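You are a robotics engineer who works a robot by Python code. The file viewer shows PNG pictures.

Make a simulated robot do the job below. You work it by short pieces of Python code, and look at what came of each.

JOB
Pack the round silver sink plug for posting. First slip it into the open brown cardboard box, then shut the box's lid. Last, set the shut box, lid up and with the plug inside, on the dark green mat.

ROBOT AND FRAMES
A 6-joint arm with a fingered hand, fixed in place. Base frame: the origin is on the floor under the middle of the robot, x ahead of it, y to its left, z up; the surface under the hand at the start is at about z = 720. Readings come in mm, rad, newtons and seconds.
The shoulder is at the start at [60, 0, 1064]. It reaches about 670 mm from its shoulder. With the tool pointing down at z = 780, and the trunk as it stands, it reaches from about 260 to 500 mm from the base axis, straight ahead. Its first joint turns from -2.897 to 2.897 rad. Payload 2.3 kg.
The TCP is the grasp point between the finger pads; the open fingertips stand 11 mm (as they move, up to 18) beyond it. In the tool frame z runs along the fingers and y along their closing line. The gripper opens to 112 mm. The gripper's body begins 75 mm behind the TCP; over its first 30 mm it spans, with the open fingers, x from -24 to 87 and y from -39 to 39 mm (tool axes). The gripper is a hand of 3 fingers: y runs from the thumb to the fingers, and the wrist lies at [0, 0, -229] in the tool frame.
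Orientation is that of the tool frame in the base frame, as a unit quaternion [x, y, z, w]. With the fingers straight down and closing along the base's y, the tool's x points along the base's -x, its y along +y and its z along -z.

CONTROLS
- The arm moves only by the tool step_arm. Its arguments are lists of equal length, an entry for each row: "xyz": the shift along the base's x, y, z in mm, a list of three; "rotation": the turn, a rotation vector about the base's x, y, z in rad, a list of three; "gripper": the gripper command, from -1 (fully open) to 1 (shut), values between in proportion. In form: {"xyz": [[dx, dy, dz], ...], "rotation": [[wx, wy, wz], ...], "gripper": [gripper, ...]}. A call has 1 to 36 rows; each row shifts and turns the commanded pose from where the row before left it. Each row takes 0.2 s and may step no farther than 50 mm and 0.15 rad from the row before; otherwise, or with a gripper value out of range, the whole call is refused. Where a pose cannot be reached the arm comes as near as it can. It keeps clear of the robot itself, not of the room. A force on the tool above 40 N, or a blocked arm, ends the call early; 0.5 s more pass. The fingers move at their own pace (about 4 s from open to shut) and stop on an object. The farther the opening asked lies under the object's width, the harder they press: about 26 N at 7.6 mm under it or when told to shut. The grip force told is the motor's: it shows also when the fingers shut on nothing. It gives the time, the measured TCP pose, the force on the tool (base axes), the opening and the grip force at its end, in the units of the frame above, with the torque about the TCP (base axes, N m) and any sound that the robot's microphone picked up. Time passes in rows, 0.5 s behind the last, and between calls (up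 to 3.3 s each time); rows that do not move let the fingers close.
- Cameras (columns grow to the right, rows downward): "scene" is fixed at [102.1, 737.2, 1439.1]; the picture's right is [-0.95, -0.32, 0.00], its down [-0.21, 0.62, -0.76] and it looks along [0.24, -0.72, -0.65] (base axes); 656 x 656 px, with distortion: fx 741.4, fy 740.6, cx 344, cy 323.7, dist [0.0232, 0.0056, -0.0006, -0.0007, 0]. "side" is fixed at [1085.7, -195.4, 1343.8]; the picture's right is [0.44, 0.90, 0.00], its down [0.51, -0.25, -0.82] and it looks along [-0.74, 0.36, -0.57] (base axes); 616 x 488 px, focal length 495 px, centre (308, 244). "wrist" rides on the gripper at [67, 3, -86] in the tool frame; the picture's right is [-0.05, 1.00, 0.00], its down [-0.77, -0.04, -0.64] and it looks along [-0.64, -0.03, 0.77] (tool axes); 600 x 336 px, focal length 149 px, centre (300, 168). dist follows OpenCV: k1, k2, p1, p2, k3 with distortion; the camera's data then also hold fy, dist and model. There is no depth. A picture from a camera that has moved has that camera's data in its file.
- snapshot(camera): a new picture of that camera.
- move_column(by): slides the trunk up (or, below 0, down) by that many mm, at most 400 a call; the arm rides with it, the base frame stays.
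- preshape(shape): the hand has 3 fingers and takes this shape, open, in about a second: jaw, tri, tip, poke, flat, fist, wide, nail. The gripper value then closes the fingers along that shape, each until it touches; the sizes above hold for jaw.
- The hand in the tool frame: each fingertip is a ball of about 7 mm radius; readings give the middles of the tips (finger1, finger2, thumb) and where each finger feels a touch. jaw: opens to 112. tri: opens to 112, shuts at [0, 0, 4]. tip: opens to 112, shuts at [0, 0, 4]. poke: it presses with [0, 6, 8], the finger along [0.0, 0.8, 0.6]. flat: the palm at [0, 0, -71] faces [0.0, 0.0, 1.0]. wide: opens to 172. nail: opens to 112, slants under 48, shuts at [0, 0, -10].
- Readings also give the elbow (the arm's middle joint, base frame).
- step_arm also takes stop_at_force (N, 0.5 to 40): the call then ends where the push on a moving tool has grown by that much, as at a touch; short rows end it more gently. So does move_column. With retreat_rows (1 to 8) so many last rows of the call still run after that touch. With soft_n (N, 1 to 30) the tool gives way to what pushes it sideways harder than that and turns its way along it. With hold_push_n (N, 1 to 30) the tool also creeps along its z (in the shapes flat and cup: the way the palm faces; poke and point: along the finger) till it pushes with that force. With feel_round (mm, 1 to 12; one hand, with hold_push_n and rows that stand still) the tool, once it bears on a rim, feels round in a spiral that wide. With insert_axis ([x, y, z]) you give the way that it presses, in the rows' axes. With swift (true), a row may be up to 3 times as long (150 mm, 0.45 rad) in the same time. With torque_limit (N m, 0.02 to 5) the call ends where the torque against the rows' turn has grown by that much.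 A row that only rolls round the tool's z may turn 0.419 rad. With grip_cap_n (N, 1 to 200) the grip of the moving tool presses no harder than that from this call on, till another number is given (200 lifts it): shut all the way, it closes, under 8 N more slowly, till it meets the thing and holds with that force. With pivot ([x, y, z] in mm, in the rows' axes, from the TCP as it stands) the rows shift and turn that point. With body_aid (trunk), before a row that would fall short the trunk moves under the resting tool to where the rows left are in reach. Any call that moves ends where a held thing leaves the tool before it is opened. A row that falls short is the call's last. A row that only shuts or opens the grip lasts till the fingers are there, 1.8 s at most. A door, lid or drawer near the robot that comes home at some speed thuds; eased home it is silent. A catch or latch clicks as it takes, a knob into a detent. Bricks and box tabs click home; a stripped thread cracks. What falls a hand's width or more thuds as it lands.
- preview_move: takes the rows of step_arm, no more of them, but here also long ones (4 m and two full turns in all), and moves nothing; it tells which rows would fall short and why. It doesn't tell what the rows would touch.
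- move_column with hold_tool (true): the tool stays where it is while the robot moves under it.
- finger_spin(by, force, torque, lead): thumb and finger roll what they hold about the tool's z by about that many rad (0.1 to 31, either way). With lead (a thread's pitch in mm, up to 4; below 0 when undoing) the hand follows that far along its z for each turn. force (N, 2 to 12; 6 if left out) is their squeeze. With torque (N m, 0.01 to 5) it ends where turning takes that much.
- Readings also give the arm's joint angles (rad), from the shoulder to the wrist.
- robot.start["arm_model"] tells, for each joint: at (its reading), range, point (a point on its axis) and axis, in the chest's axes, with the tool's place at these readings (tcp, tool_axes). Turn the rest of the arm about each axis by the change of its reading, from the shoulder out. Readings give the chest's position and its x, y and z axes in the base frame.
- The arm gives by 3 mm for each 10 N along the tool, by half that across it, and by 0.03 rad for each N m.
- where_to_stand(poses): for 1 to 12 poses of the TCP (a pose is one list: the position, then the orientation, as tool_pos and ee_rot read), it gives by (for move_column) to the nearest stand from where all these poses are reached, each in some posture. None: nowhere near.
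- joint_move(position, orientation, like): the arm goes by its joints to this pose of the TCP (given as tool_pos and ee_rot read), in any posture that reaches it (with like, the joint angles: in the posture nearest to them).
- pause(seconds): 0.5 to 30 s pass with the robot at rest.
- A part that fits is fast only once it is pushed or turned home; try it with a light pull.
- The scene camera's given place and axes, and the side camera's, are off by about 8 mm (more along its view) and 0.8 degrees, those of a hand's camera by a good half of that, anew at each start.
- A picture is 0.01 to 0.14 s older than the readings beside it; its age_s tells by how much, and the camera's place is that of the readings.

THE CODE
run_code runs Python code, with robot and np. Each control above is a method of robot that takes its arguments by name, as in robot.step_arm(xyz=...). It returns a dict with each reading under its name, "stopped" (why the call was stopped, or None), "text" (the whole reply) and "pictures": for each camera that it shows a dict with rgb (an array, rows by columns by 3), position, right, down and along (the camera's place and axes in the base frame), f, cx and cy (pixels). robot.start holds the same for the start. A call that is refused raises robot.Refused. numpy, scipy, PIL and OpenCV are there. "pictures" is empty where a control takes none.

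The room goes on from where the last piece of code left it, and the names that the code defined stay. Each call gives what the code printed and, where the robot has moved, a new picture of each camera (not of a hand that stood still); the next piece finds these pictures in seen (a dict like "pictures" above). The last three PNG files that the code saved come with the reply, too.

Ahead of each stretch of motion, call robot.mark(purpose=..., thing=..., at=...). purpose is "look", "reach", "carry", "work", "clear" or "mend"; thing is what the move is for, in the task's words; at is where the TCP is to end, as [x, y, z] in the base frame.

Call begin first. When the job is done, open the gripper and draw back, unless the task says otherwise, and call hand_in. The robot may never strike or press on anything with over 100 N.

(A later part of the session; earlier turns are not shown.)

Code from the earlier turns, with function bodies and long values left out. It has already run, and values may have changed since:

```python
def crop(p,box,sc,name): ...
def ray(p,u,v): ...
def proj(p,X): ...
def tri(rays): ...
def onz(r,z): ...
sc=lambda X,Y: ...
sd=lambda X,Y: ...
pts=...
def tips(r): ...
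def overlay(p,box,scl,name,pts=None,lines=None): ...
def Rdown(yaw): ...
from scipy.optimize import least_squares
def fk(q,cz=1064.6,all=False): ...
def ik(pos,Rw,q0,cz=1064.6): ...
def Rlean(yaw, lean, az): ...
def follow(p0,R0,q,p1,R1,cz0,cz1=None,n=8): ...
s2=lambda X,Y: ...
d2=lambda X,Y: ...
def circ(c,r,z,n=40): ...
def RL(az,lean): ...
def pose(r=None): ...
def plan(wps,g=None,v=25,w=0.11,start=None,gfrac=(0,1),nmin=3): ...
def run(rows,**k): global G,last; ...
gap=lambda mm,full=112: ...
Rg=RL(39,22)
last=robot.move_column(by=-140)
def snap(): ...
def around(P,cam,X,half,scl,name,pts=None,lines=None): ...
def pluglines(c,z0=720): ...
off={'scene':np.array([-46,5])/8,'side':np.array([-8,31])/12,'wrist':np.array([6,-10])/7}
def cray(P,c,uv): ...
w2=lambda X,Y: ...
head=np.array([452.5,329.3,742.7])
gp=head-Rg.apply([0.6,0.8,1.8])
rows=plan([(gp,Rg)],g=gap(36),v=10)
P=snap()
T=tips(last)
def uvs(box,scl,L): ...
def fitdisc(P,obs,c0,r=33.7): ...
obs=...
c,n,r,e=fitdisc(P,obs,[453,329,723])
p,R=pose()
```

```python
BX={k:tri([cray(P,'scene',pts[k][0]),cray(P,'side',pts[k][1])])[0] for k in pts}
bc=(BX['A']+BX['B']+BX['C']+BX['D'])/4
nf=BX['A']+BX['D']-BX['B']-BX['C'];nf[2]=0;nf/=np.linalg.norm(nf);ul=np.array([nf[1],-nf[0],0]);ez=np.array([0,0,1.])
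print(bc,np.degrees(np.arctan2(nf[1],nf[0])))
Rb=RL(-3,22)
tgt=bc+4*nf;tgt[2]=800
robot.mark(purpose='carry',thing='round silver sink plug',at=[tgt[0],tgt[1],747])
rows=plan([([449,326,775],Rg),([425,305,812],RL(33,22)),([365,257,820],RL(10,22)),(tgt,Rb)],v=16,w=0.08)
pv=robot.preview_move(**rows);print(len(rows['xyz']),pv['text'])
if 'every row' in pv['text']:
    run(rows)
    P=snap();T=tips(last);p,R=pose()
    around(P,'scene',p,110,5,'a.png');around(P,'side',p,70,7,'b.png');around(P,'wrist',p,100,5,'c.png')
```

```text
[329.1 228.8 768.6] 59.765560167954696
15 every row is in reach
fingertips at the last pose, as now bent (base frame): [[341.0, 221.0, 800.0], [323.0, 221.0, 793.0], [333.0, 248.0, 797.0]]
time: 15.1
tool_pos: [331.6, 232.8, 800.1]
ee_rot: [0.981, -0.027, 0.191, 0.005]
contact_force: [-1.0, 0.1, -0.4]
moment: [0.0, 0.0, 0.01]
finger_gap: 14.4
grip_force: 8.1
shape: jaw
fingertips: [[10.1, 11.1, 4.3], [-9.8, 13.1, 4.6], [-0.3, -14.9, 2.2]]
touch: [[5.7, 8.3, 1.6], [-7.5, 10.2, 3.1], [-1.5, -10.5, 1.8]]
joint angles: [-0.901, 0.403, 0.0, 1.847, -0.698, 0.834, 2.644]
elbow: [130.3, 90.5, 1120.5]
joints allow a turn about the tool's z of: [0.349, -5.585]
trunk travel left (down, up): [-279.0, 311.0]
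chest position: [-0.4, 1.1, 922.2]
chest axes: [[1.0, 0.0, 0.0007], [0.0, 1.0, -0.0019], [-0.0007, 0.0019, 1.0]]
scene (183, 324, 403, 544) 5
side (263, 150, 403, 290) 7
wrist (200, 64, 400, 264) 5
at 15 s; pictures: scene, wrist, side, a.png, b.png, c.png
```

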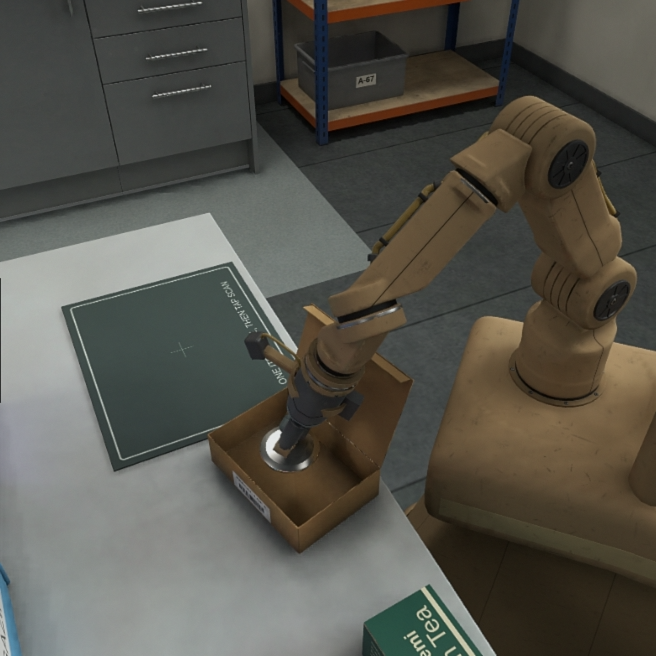

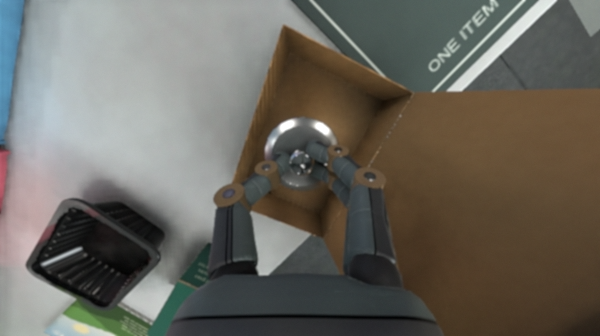

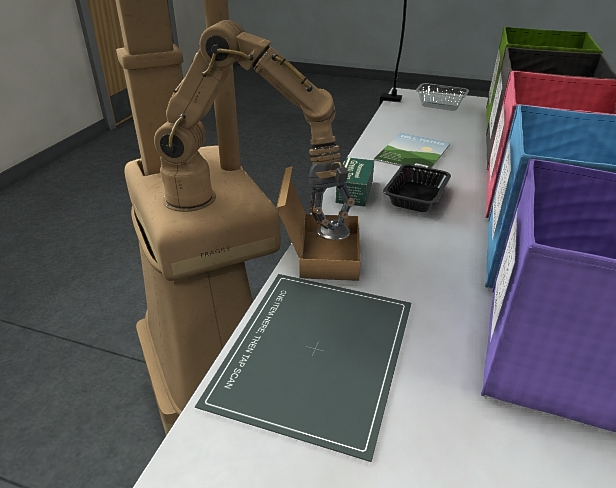

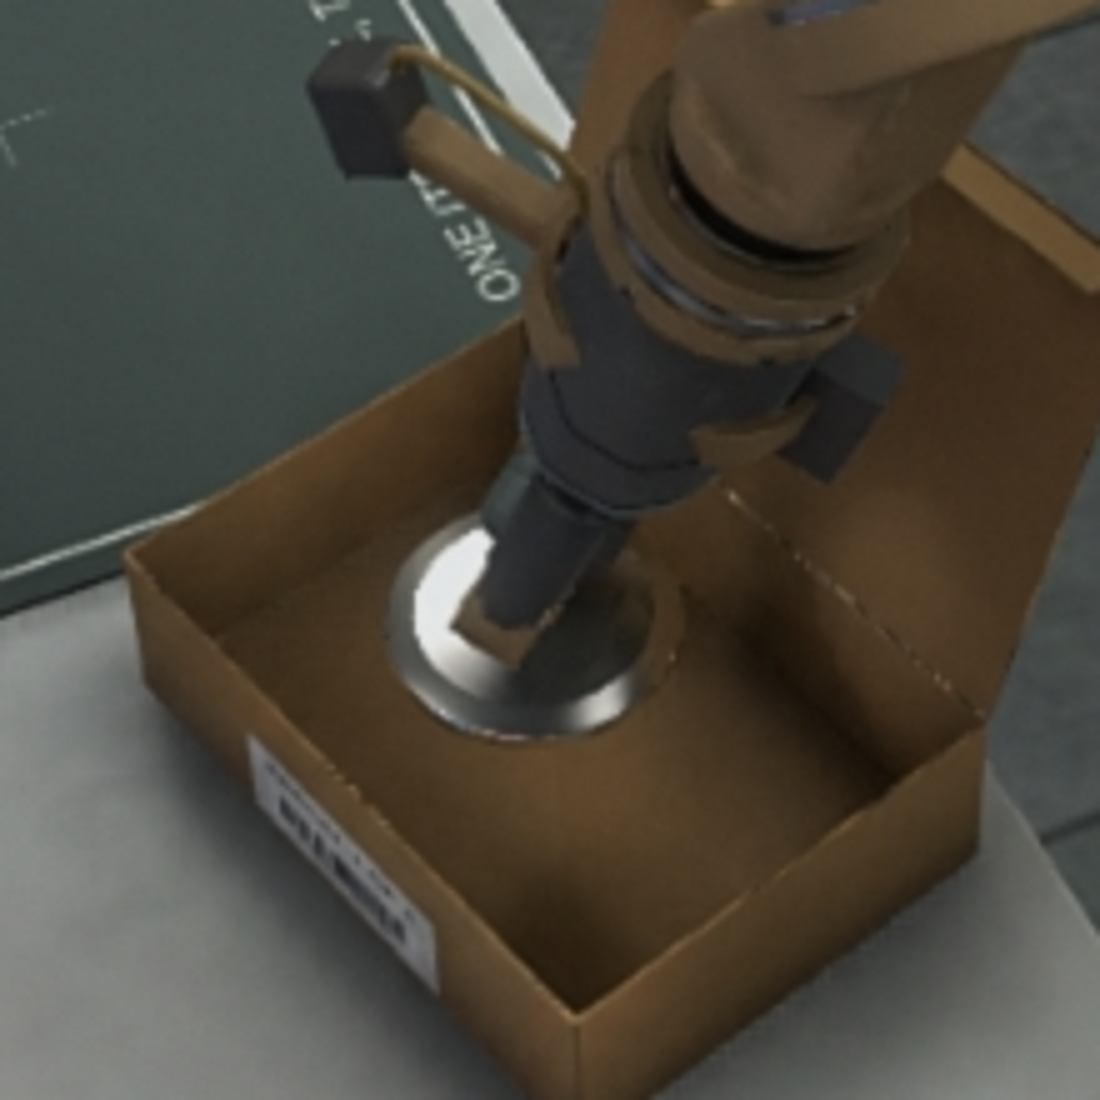

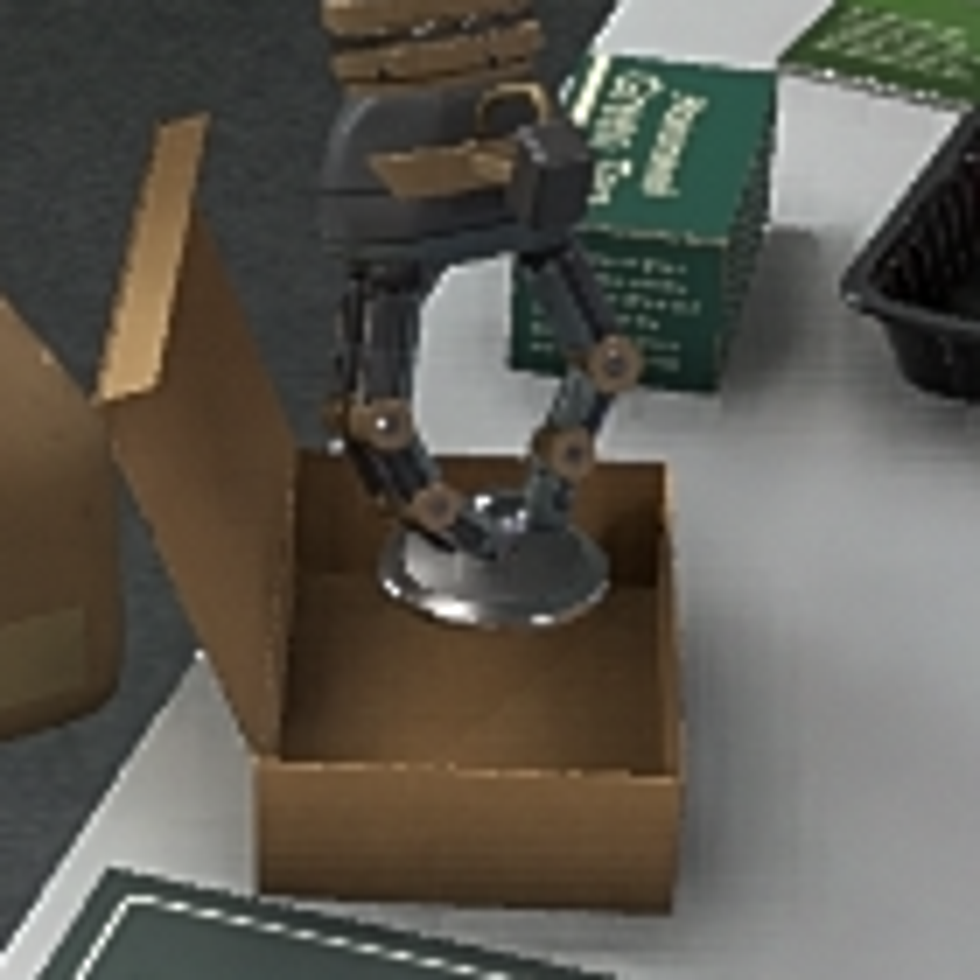

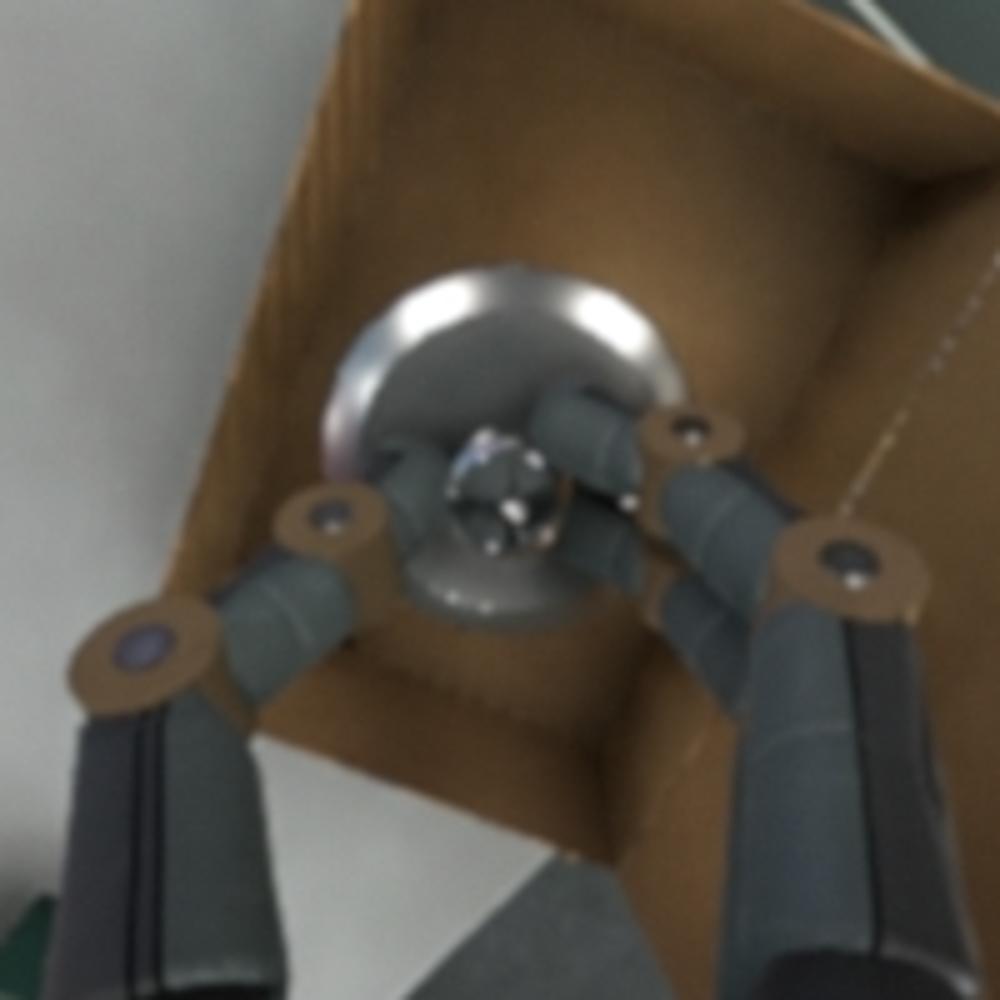

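```python
tgt=bc+7*nf;tgt[2]=745
robot.mark(purpose='carry',thing='round silver sink plug',at=tgt.tolist())
rows=plan([(tgt,Rb)],v=7)
pv=robot.preview_move(**rows);print(len(rows['xyz']),pv['text'])
if 'every row' in pv['text']:
    run(rows,stop_at_force=3.5)
    if last['tool_pos'][2]<751:
        robot.mark(purpose='clear',thing='round silver sink plug',at=list(last['tool_pos']))
        run(dict(xyz=[[0,0,0]],rotation=[[0,0,0]],gripper=[gap(32)]))
    P=snap();T=tips(last);p,R=pose()
    around(P,'scene',p,110,5,'a.png');around(P,'side',p,70,7,'b.png');around(P,'wrist',p,100,5,'c.png')
```

```text
10 every row is in reach
fingertips at the last pose, as now bent (base frame): [[342.0, 224.0, 745.0], [324.0, 223.0, 737.0], [334.0, 250.0, 742.0]]
time: 18.4
tool_pos: [331.8, 236.0, 746.8]
ee_rot: [0.981, -0.026, 0.191, 0.005]
contact_force: [1.1, 0.4, 1.7]
moment: [0.05, 0.03, 0.0]
finger_gap: 13.9
grip_force: 9.9
shape: jaw
fingertips: [[10.1, 11.1, 4.3], [-9.8, 13.1, 4.6], [-0.1, -13.4, 2.8]]
touch: [[6.3, 8.5, 2.4], [-7.6, 9.5, 2.5], [-0.6, -9.1, 2.4]]
joint angles: [-0.906, 0.55, 0.0, 1.899, -0.784, 0.637, 2.876]
elbow: [148.3, 114.1, 1104.9]
joints allow a turn about the tool's z of: [0.0, -5.76]
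trunk travel left (down, up): [-279.0, 311.0]
chest position: [-0.4, 1.1, 922.2]
chest axes: [[1.0, 0.0, 0.0007], [0.0, 1.0, -0.0019], [-0.0007, 0.0019, 1.0]]
stopped in row 10: the force on the tool changed by as much as was asked; the commanded pose now lies on the row's line, as far along as the tool got
time: 20.1
tool_pos: [331.5, 235.9, 746.9]
ee_rot: [0.981, -0.026, 0.191, 0.006]
contact_force: [-0.6, 0.3, 2.7]
mean force: [0.36, 0.19, 1.25]
moment: [-0.05, 0.0, 0.0]
finger_gap: 33.4
grip_force: 0.1
shape: jaw
fingertips: [[9.9, 23.0, 5.6], [-10.1, 26.2, 4.9], [0.2, -23.3, 2.8]]
touch: [-, [-14.2, 27.1, 11.9], -]
joint angles: [-0.906, 0.55, 0.0, 1.899, -0.784, 0.639, 2.876]
elbow: [148.3, 114.1, 1104.9]
joints allow a turn about the tool's z of: [0.0, -5.76]
trunk travel left (down, up): [-279.0, 311.0]
chest position: [-0.5, 1.0, 922.3]
chest axes: [[1.0, 0.0, 0.0008], [0.0, 1.0, -0.0019], [-0.0008, 0.0019, 1.0]]
scene (184, 356, 404, 576) 5
side (264, 171, 404, 311) 7
wrist (200, 63, 400, 263) 5
at 20 s; pictures: scene, wrist, side, a.png, b.png, c.png
```

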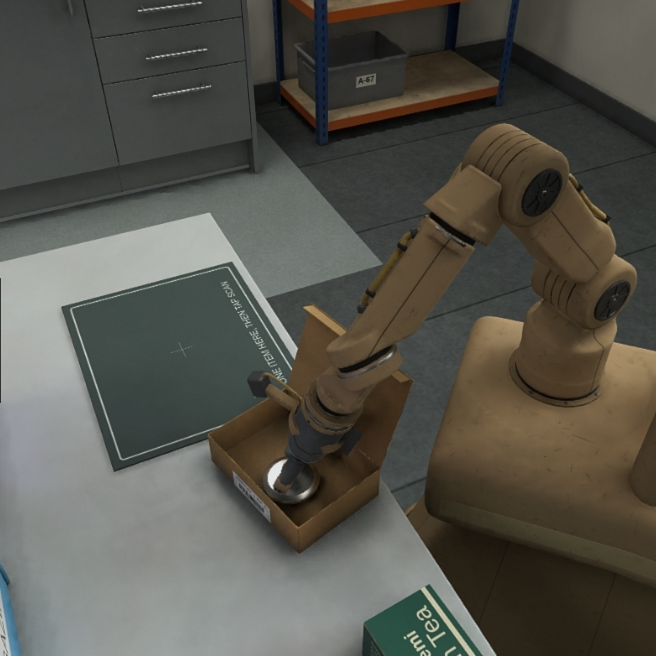

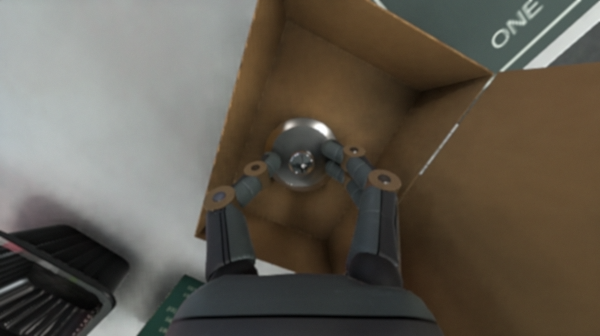

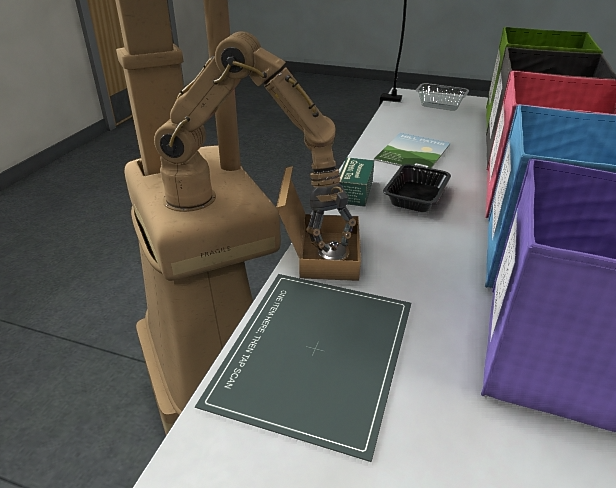

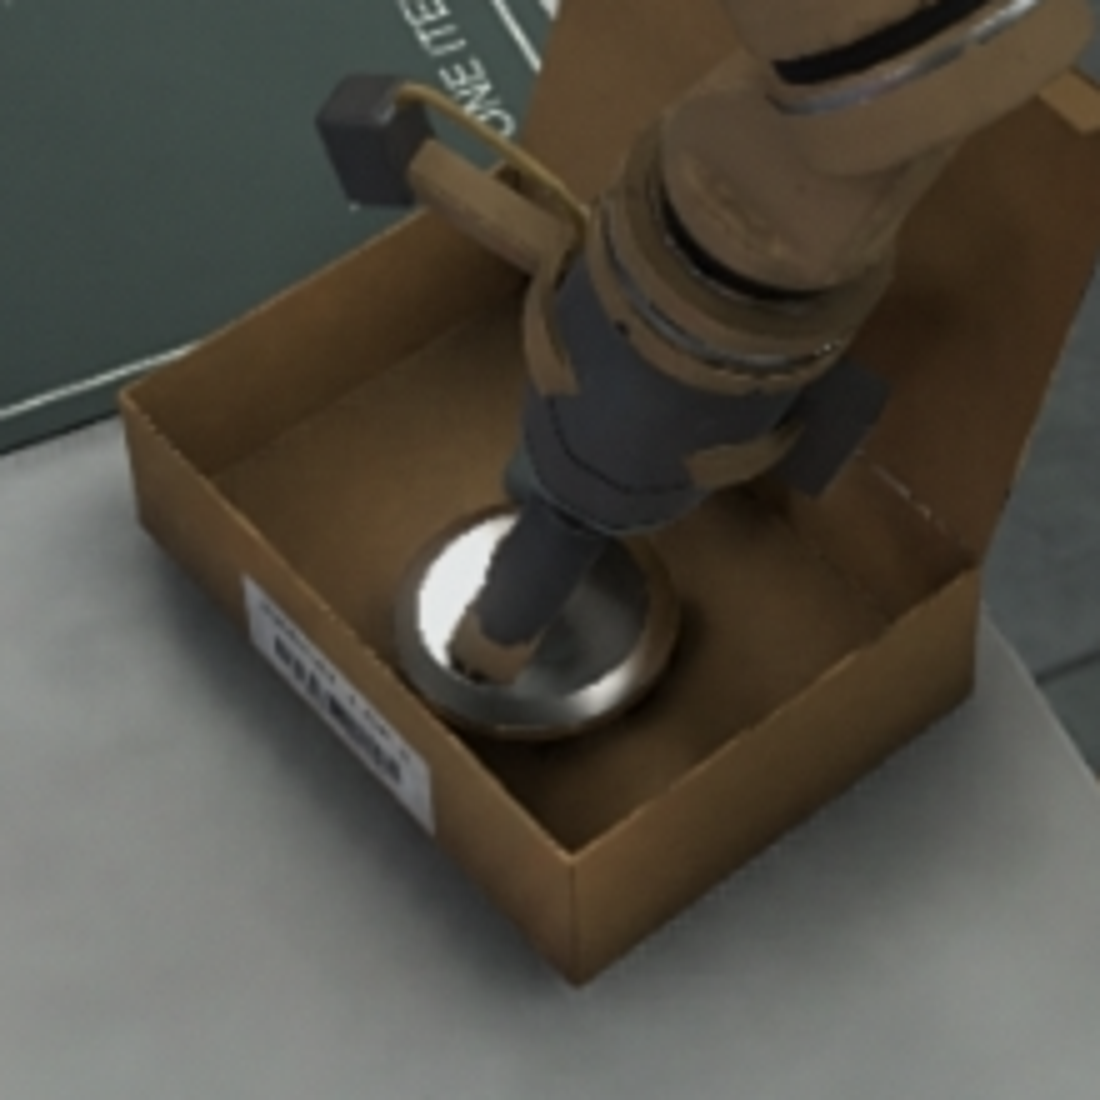

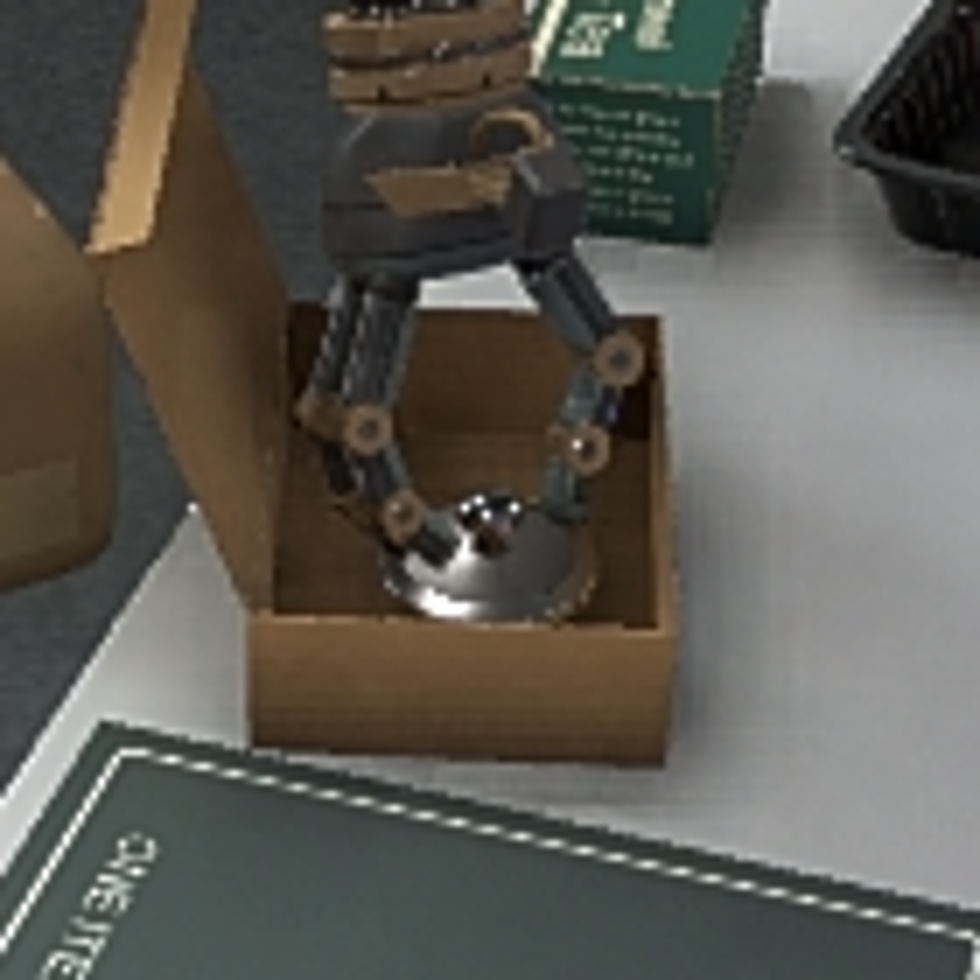

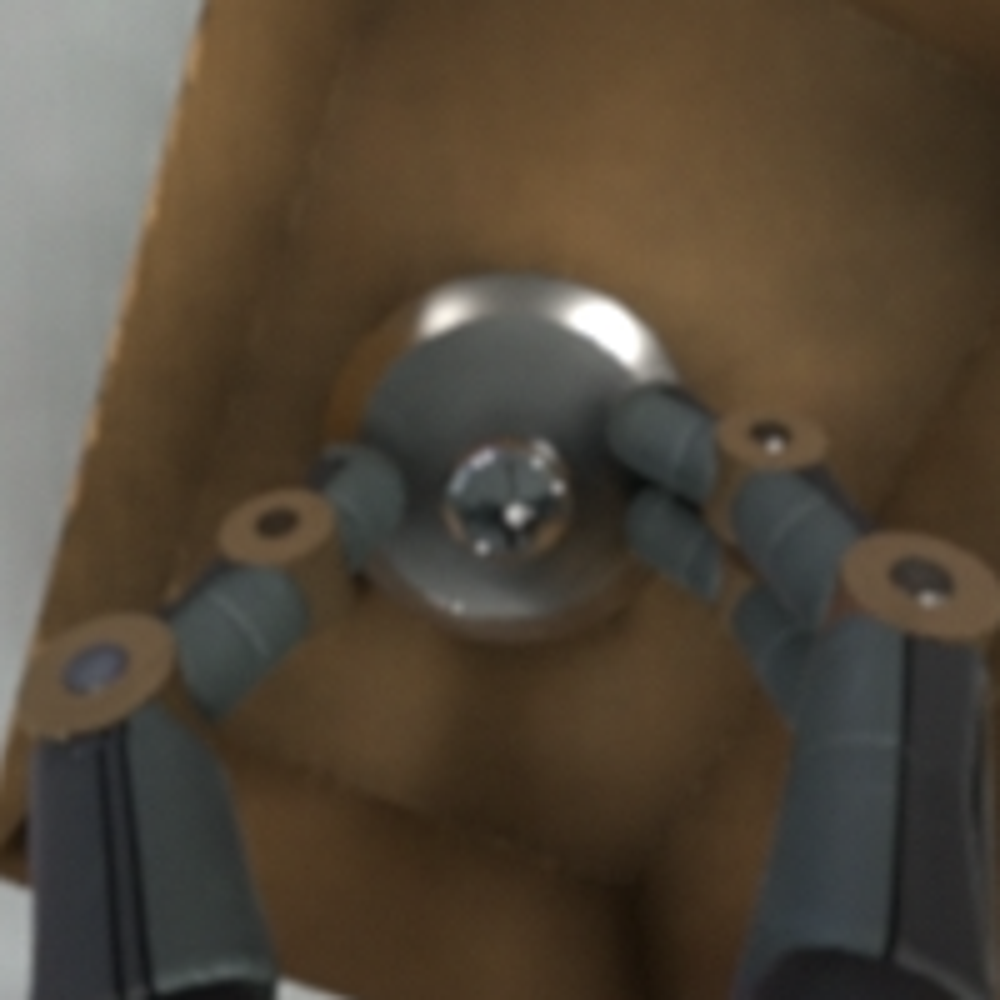

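```python
H0=(BX['B']+BX['C'])/2
azn=np.degrees(np.arctan2(nf[1],nf[0]))
SH=lambda s_,h_,u=0:H0+s_*nf+h_*ez+u*ul
toSH=lambda X:np.stack([(X-H0)@nf,(X-H0)@ez,(X-H0)@ul],-1)
print({k:toSH(BX[k]).round(1).tolist() for k in ('A','D','Lm','Lt','Fm','Ft')})
Rl=Rlean(azn-270,0,azn)
end=SH(-2,106)
robot.mark(purpose='reach',thing="box's lid",at=end.tolist())
rows=plan([(SH(65,35),RL(-8,18)),(SH(60,118),RL(-22,7)),(SH(28,153),RL(-28,2)),(SH(0,135),Rl),(end,Rl)],g=-1,v=14,w=0.08,gfrac=(0.2,0.6))
pp=pose()[0]+np.cumsum(rows['xyz'],0);print(toSH(pp)[:,:2].round().tolist())
pv=robot.preview_move(**rows);print(len(rows['xyz']),pv['text'])
if 'every row' in pv['text']:
    run(rows)
    P=snap();T=tips(last);p,R=pose();print(toSH(T))
    around(P,'scene',SH(10,50),130,4,'a.png');around(P,'side',SH(20,60),80,6,'b.png')
```

```text
{'A': [118.8, 1.1, 84.6], 'D': [117.8, -0.1, -84.6], 'Lm': [-41.3, 114.0, 82.7], 'Lt': [-41.3, 114.3, -85.7], 'Fm': [-26.3, 118.1, 80.8], 'Ft': [-26.7, 118.9, -82.0]}
[[66.0, -17.0], [66.0, -8.0], [65.0, 6.0], [65.0, 20.0], [65.0, 34.0], [66.0, 48.0], [66.0, 61.0], [67.0, 75.0], [66.0, 88.0], [64.0, 102.0], [60.0, 117.0], [54.0, 131.0], [45.0, 144.0], [34.0, 152.0], [21.0, 152.0], [8.0, 145.0], [-1.0, 134.0], [-3.0, 120.0], [-3.0, 111.0], [-2.0, 106.0]]
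20 every row is in reach
fingertips at the last pose, as now bent (base frame): [[296.0, 151.0, 870.0], [277.0, 158.0, 871.0], [311.0, 195.0, 872.0]]
time: 24.6
tool_pos: [298.7, 175.6, 875.9]
ee_rot: [0.966, -0.258, 0.0, -0.002]
contact_force: [-0.1, 0.3, -0.8]
moment: [0.0, 0.0, 0.0]
finger_gap: 111.6
grip_force: 0.1
shape: jaw
fingertips: [[10.1, 62.6, 4.4], [-10.3, 61.9, 5.2], [0.2, -62.9, 3.2]]
joint angles: [-0.625, 0.248, 0.0, 1.623, -0.435, 1.506, 2.279]
elbow: [132.4, 49.0, 1138.8]
joints allow a turn about the tool's z of: [0.698, -5.236]
trunk travel left (down, up): [-279.0, 311.0]
chest position: [-0.4, 0.9, 922.2]
chest axes: [[1.0, 0.0, 0.0006], [0.0, 1.0, -0.0017], [-0.0006, 0.0017, 1.0]]
[[-64.7 102.9  11. ]
 [-64.1 102.1  -9.4]
 [ 60.7 104.6   0.4]]
scene (199, 270, 459, 530) 4
side (232, 127, 392, 287) 6
at 25 s; pictures: scene, wrist, side, a.png, b.png
```

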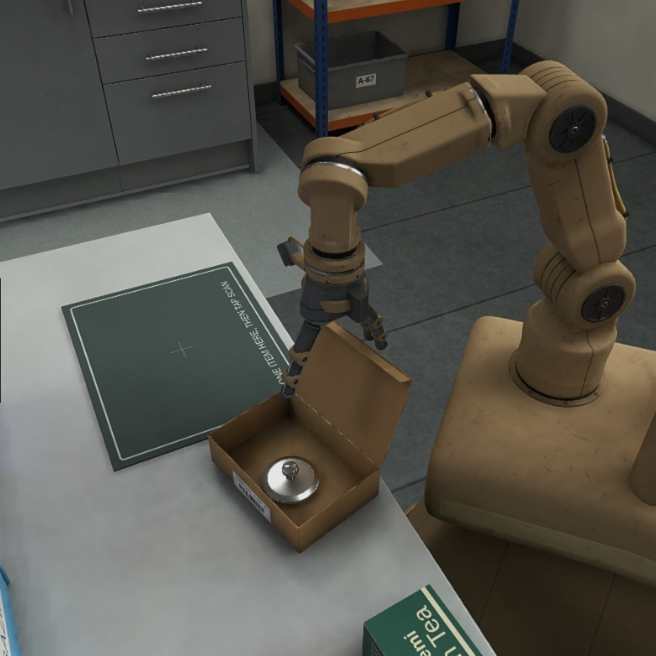

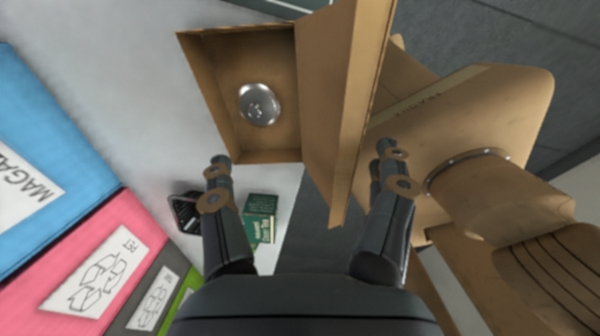

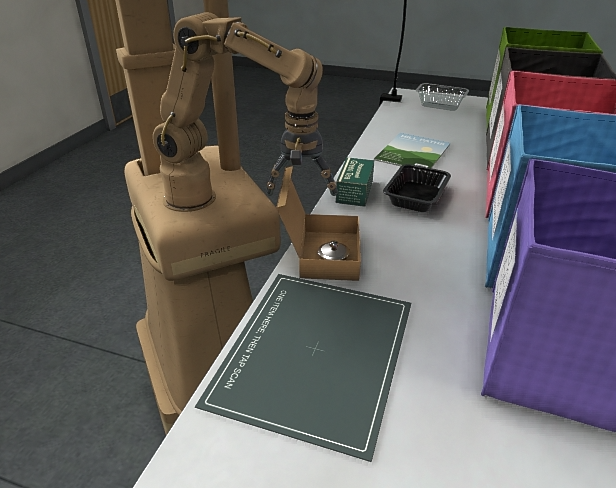

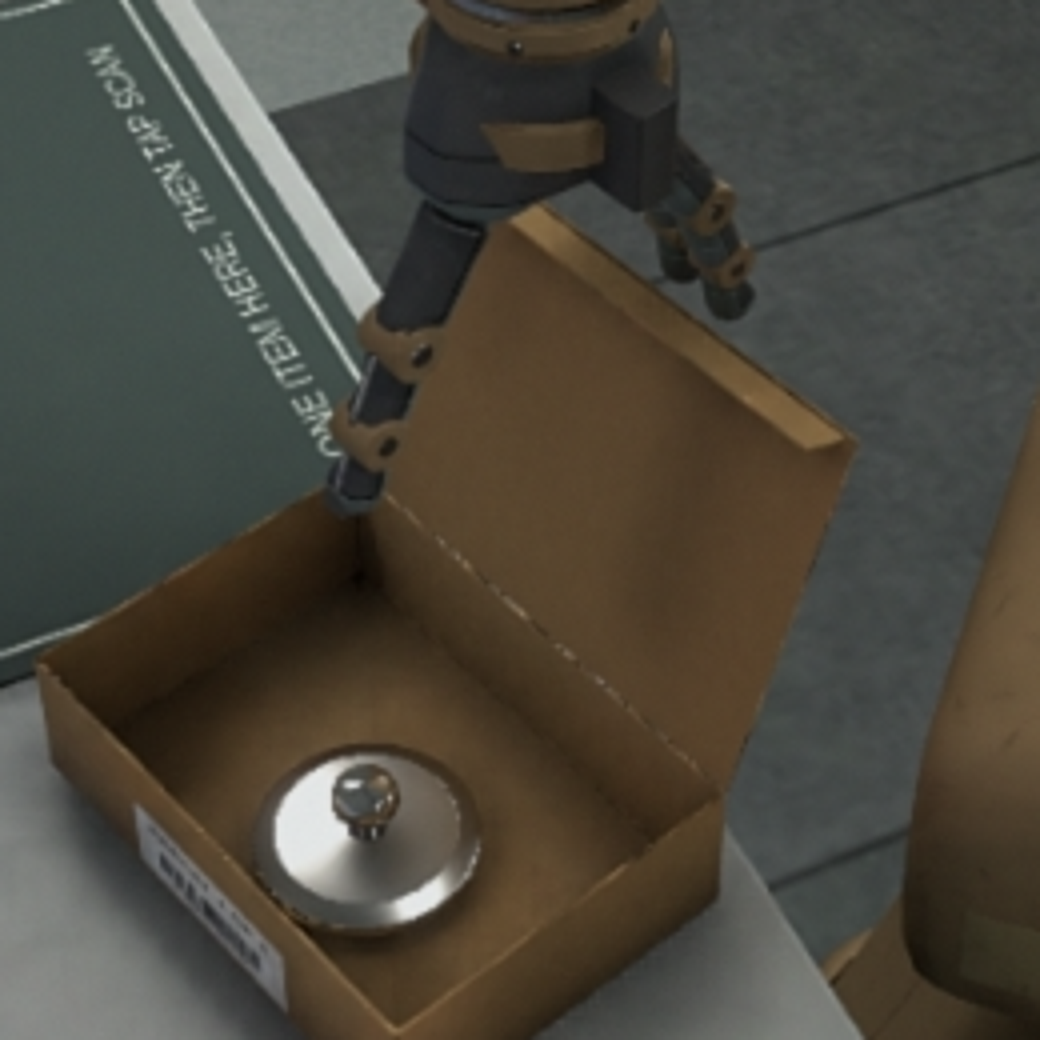

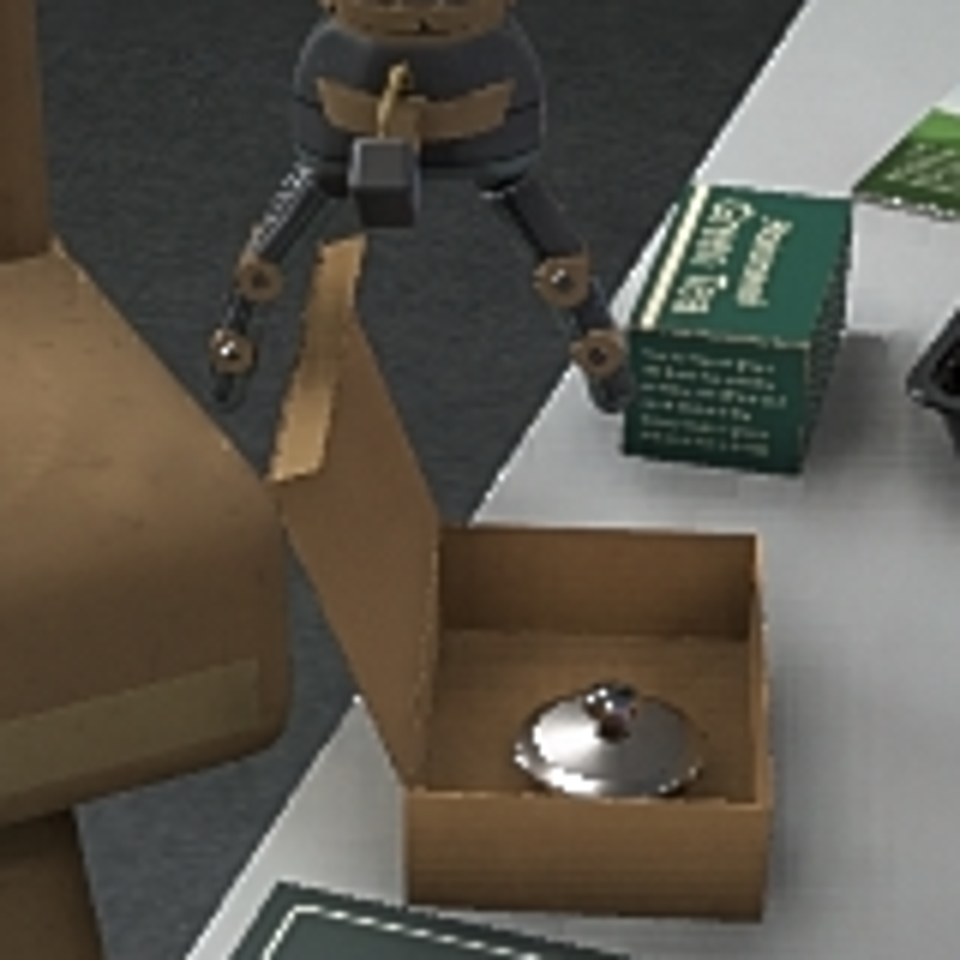

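```python
FT=np.array([0,62.3,4.7])
def lidpose(th,r=105,o=9,lean=None):
    t=np.radians(th)
    lean=np.interp(th,[15,90],[10,0]) if lean is None else lean
    R=Rlean(azn-270,lean,azn)
    X=SH(r*np.cos(t)-o*np.sin(t),r*np.sin(t)+o*np.cos(t))
    return X-R.apply(FT),R
full=plan([lidpose(t) for t in (105,90,75,60,45,30,15,0)],v=14)
print(robot.preview_move(**full)['text'])
wps=[lidpose(t,r) for t,r in ((108,109),(95,107),(80,106),(65,105))]
robot.mark(purpose='work',thing="box's lid",at=lidpose(0)[0].tolist())
run(plan(wps,v=10))
P=snap();T=tips(last);p,R=pose();print(toSH(T))
rim=[np.array([BX[k] for k in 'ABCDA'])]
around(P,'scene',SH(50,40),130,4,'a.png');around(P,'side',SH(50,50),80,6,'b.png')
```

```text
every row is in reach
fingertips at the last pose, as now bent (base frame): [[361.0, 263.0, 776.0], [344.0, 274.0, 775.0], [415.0, 375.0, 798.0]]
time: 27.7
tool_pos: [348.3, 262.4, 874.1]
ee_rot: [0.964, -0.263, 0.007, -0.029]
contact_force: [0.0, -0.3, 0.0]
moment: [0.01, 0.01, -0.05]
finger_gap: 111.6
grip_force: 0.1
shape: jaw
fingertips: [[10.1, 62.6, 4.4], [-10.3, 61.9, 5.2], [0.2, -62.9, 3.2]]
joint angles: [-0.719, 0.656, 0.0, 0.979, -0.513, 1.744, 2.281]
elbow: [180.9, 107.6, 1085.7]
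joints allow a turn about the tool's z of: [0.698, -5.236]
trunk travel left (down, up): [-279.0, 311.0]
chest position: [-0.2, 1.1, 922.2]
chest axes: [[1.0, 0.0, 0.0005], [0.0, 1.0, -0.0019], [-0.0005, 0.0019, 1.0]]
[[ 35.5  97.6   9.4]
 [ 36.4  96.9 -11. ]
 [160.8 106.3   0.2]]
scene (172, 293, 432, 553) 4
side (247, 132, 407, 292) 6
at 28 s; pictures: scene, wrist, side, a.png, b.png
```

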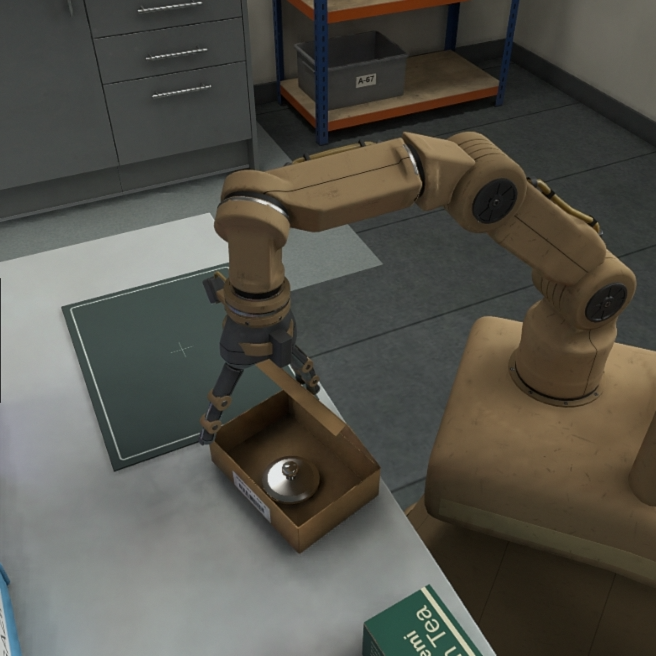

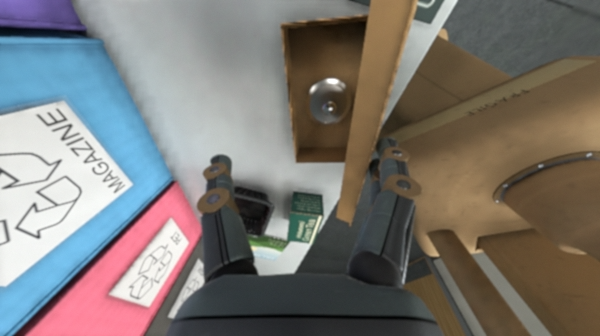

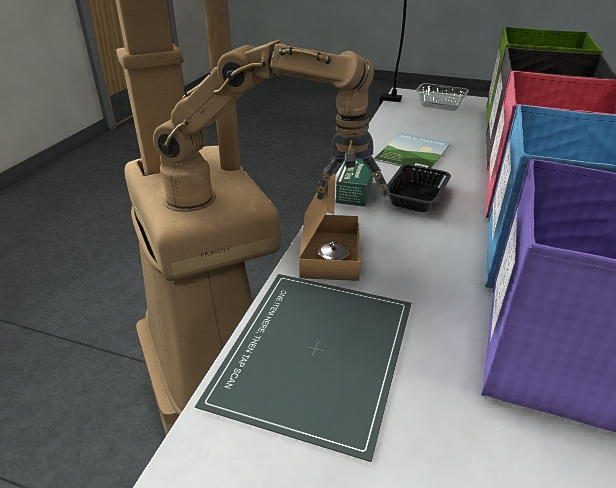

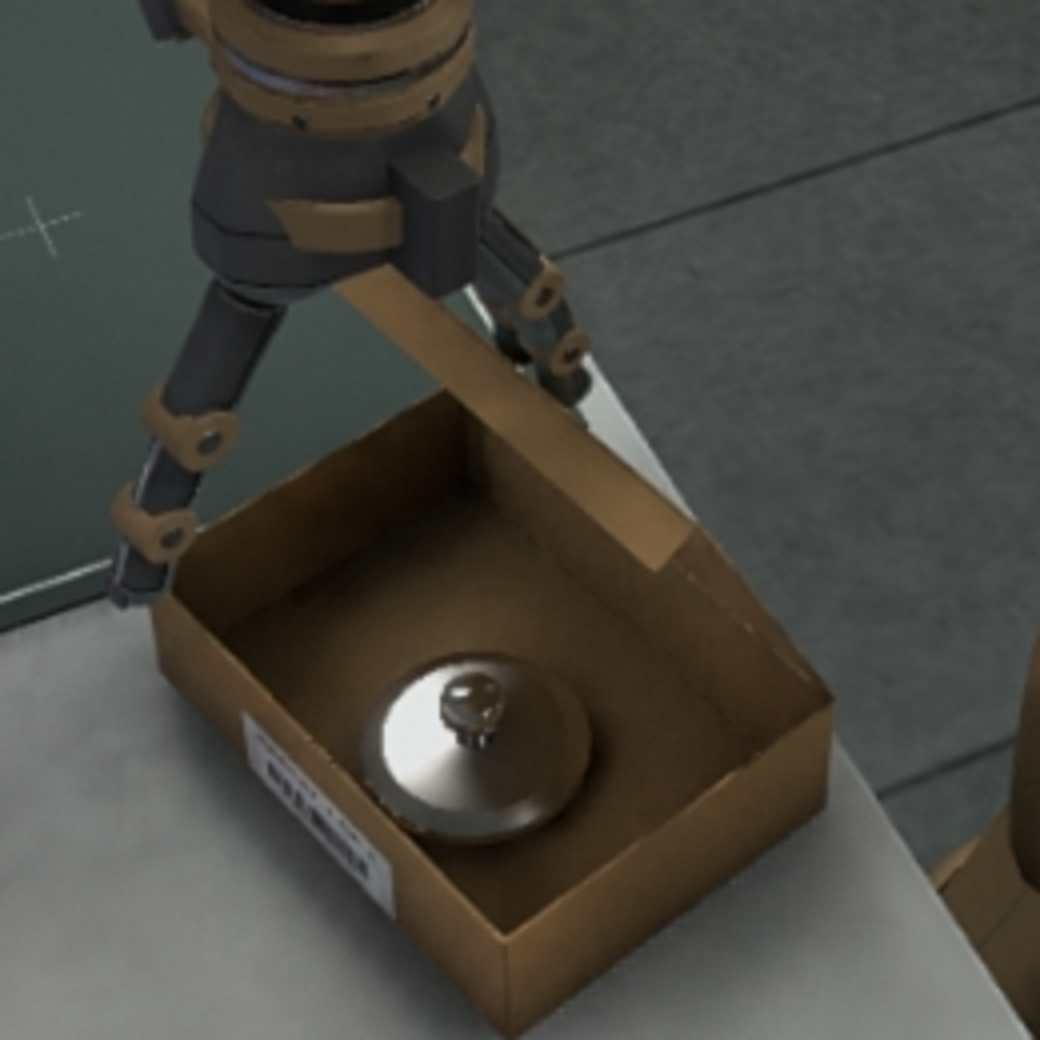

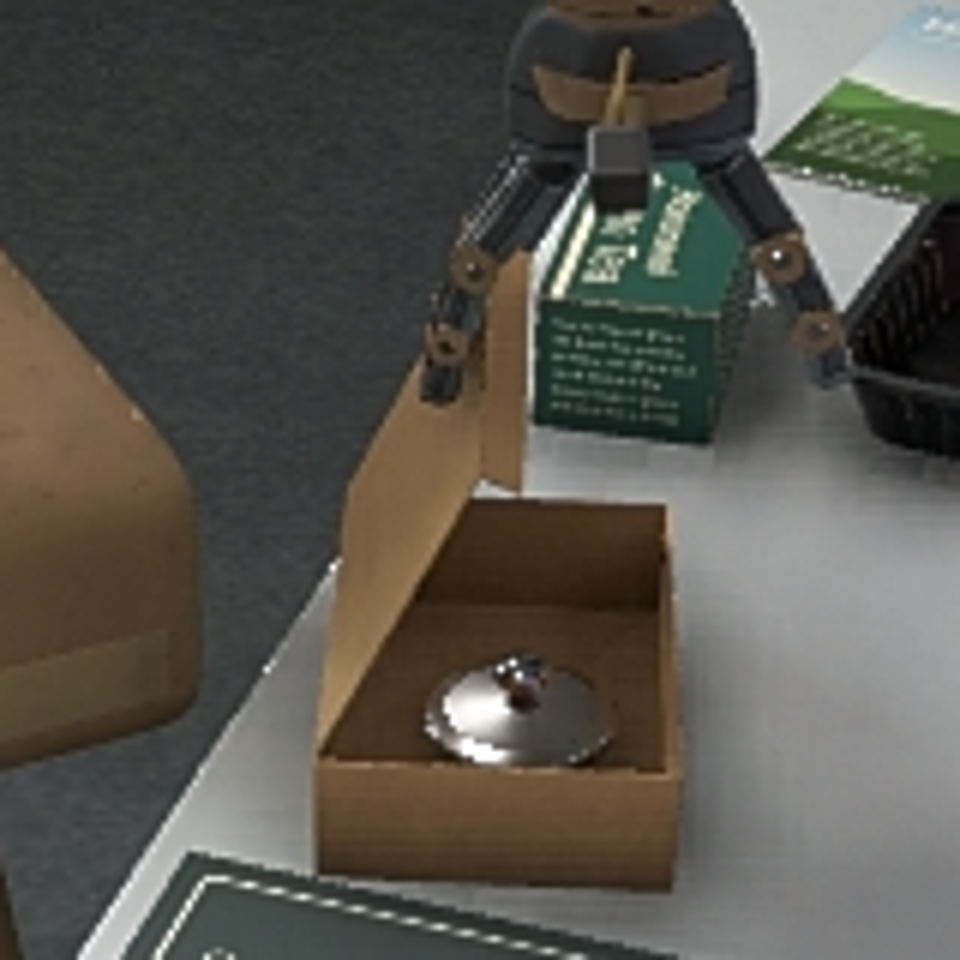

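```python
run(plan([lidpose(t) for t in (52,39,26,11)],v=10))
P=snap();T=tips(last);p,R=pose();print(toSH(T))
around(P,'scene',SH(70,0),110,5,'a.png');around(P,'side',SH(80,10),60,8,'b.png');crop(P['wrist'],(280,0,600,300),3.2,'c.png')
```

```text
time: 30.4
tool_pos: [379.8, 318.5, 812.6]
ee_rot: [0.961, -0.262, 0.025, -0.081]
contact_force: [0.6, -0.6, -0.1]
moment: [0.0, -0.01, 0.01]
finger_gap: 111.6
grip_force: 0.0
shape: jaw
fingertips: [[10.1, 62.6, 4.4], [-9.4, 62.8, 4.5], [0.2, -62.9, 3.2]]
joint angles: [-0.757, 0.918, 0.0, 0.789, -0.393, 1.51, 2.407]
elbow: [206.0, 133.7, 1036.9]
joints allow a turn about the tool's z of: [0.524, -5.411]
trunk travel left (down, up): [-279.0, 311.0]
chest position: [-0.1, 1.3, 922.2]
chest axes: [[1.0, 0.0, 0.0003], [0.0, 1.0, -0.0021], [-0.0003, 0.0021, 1.0]]
[[101.1  29.4   8.5]
 [101.   29.1 -11. ]
 [224.7  51.7  -0.9]]
scene (180, 345, 400, 565) 5
side (281, 169, 401, 289) 8
at 30 s; pictures: scene, wrist, side, a.png, b.png, c.png
```

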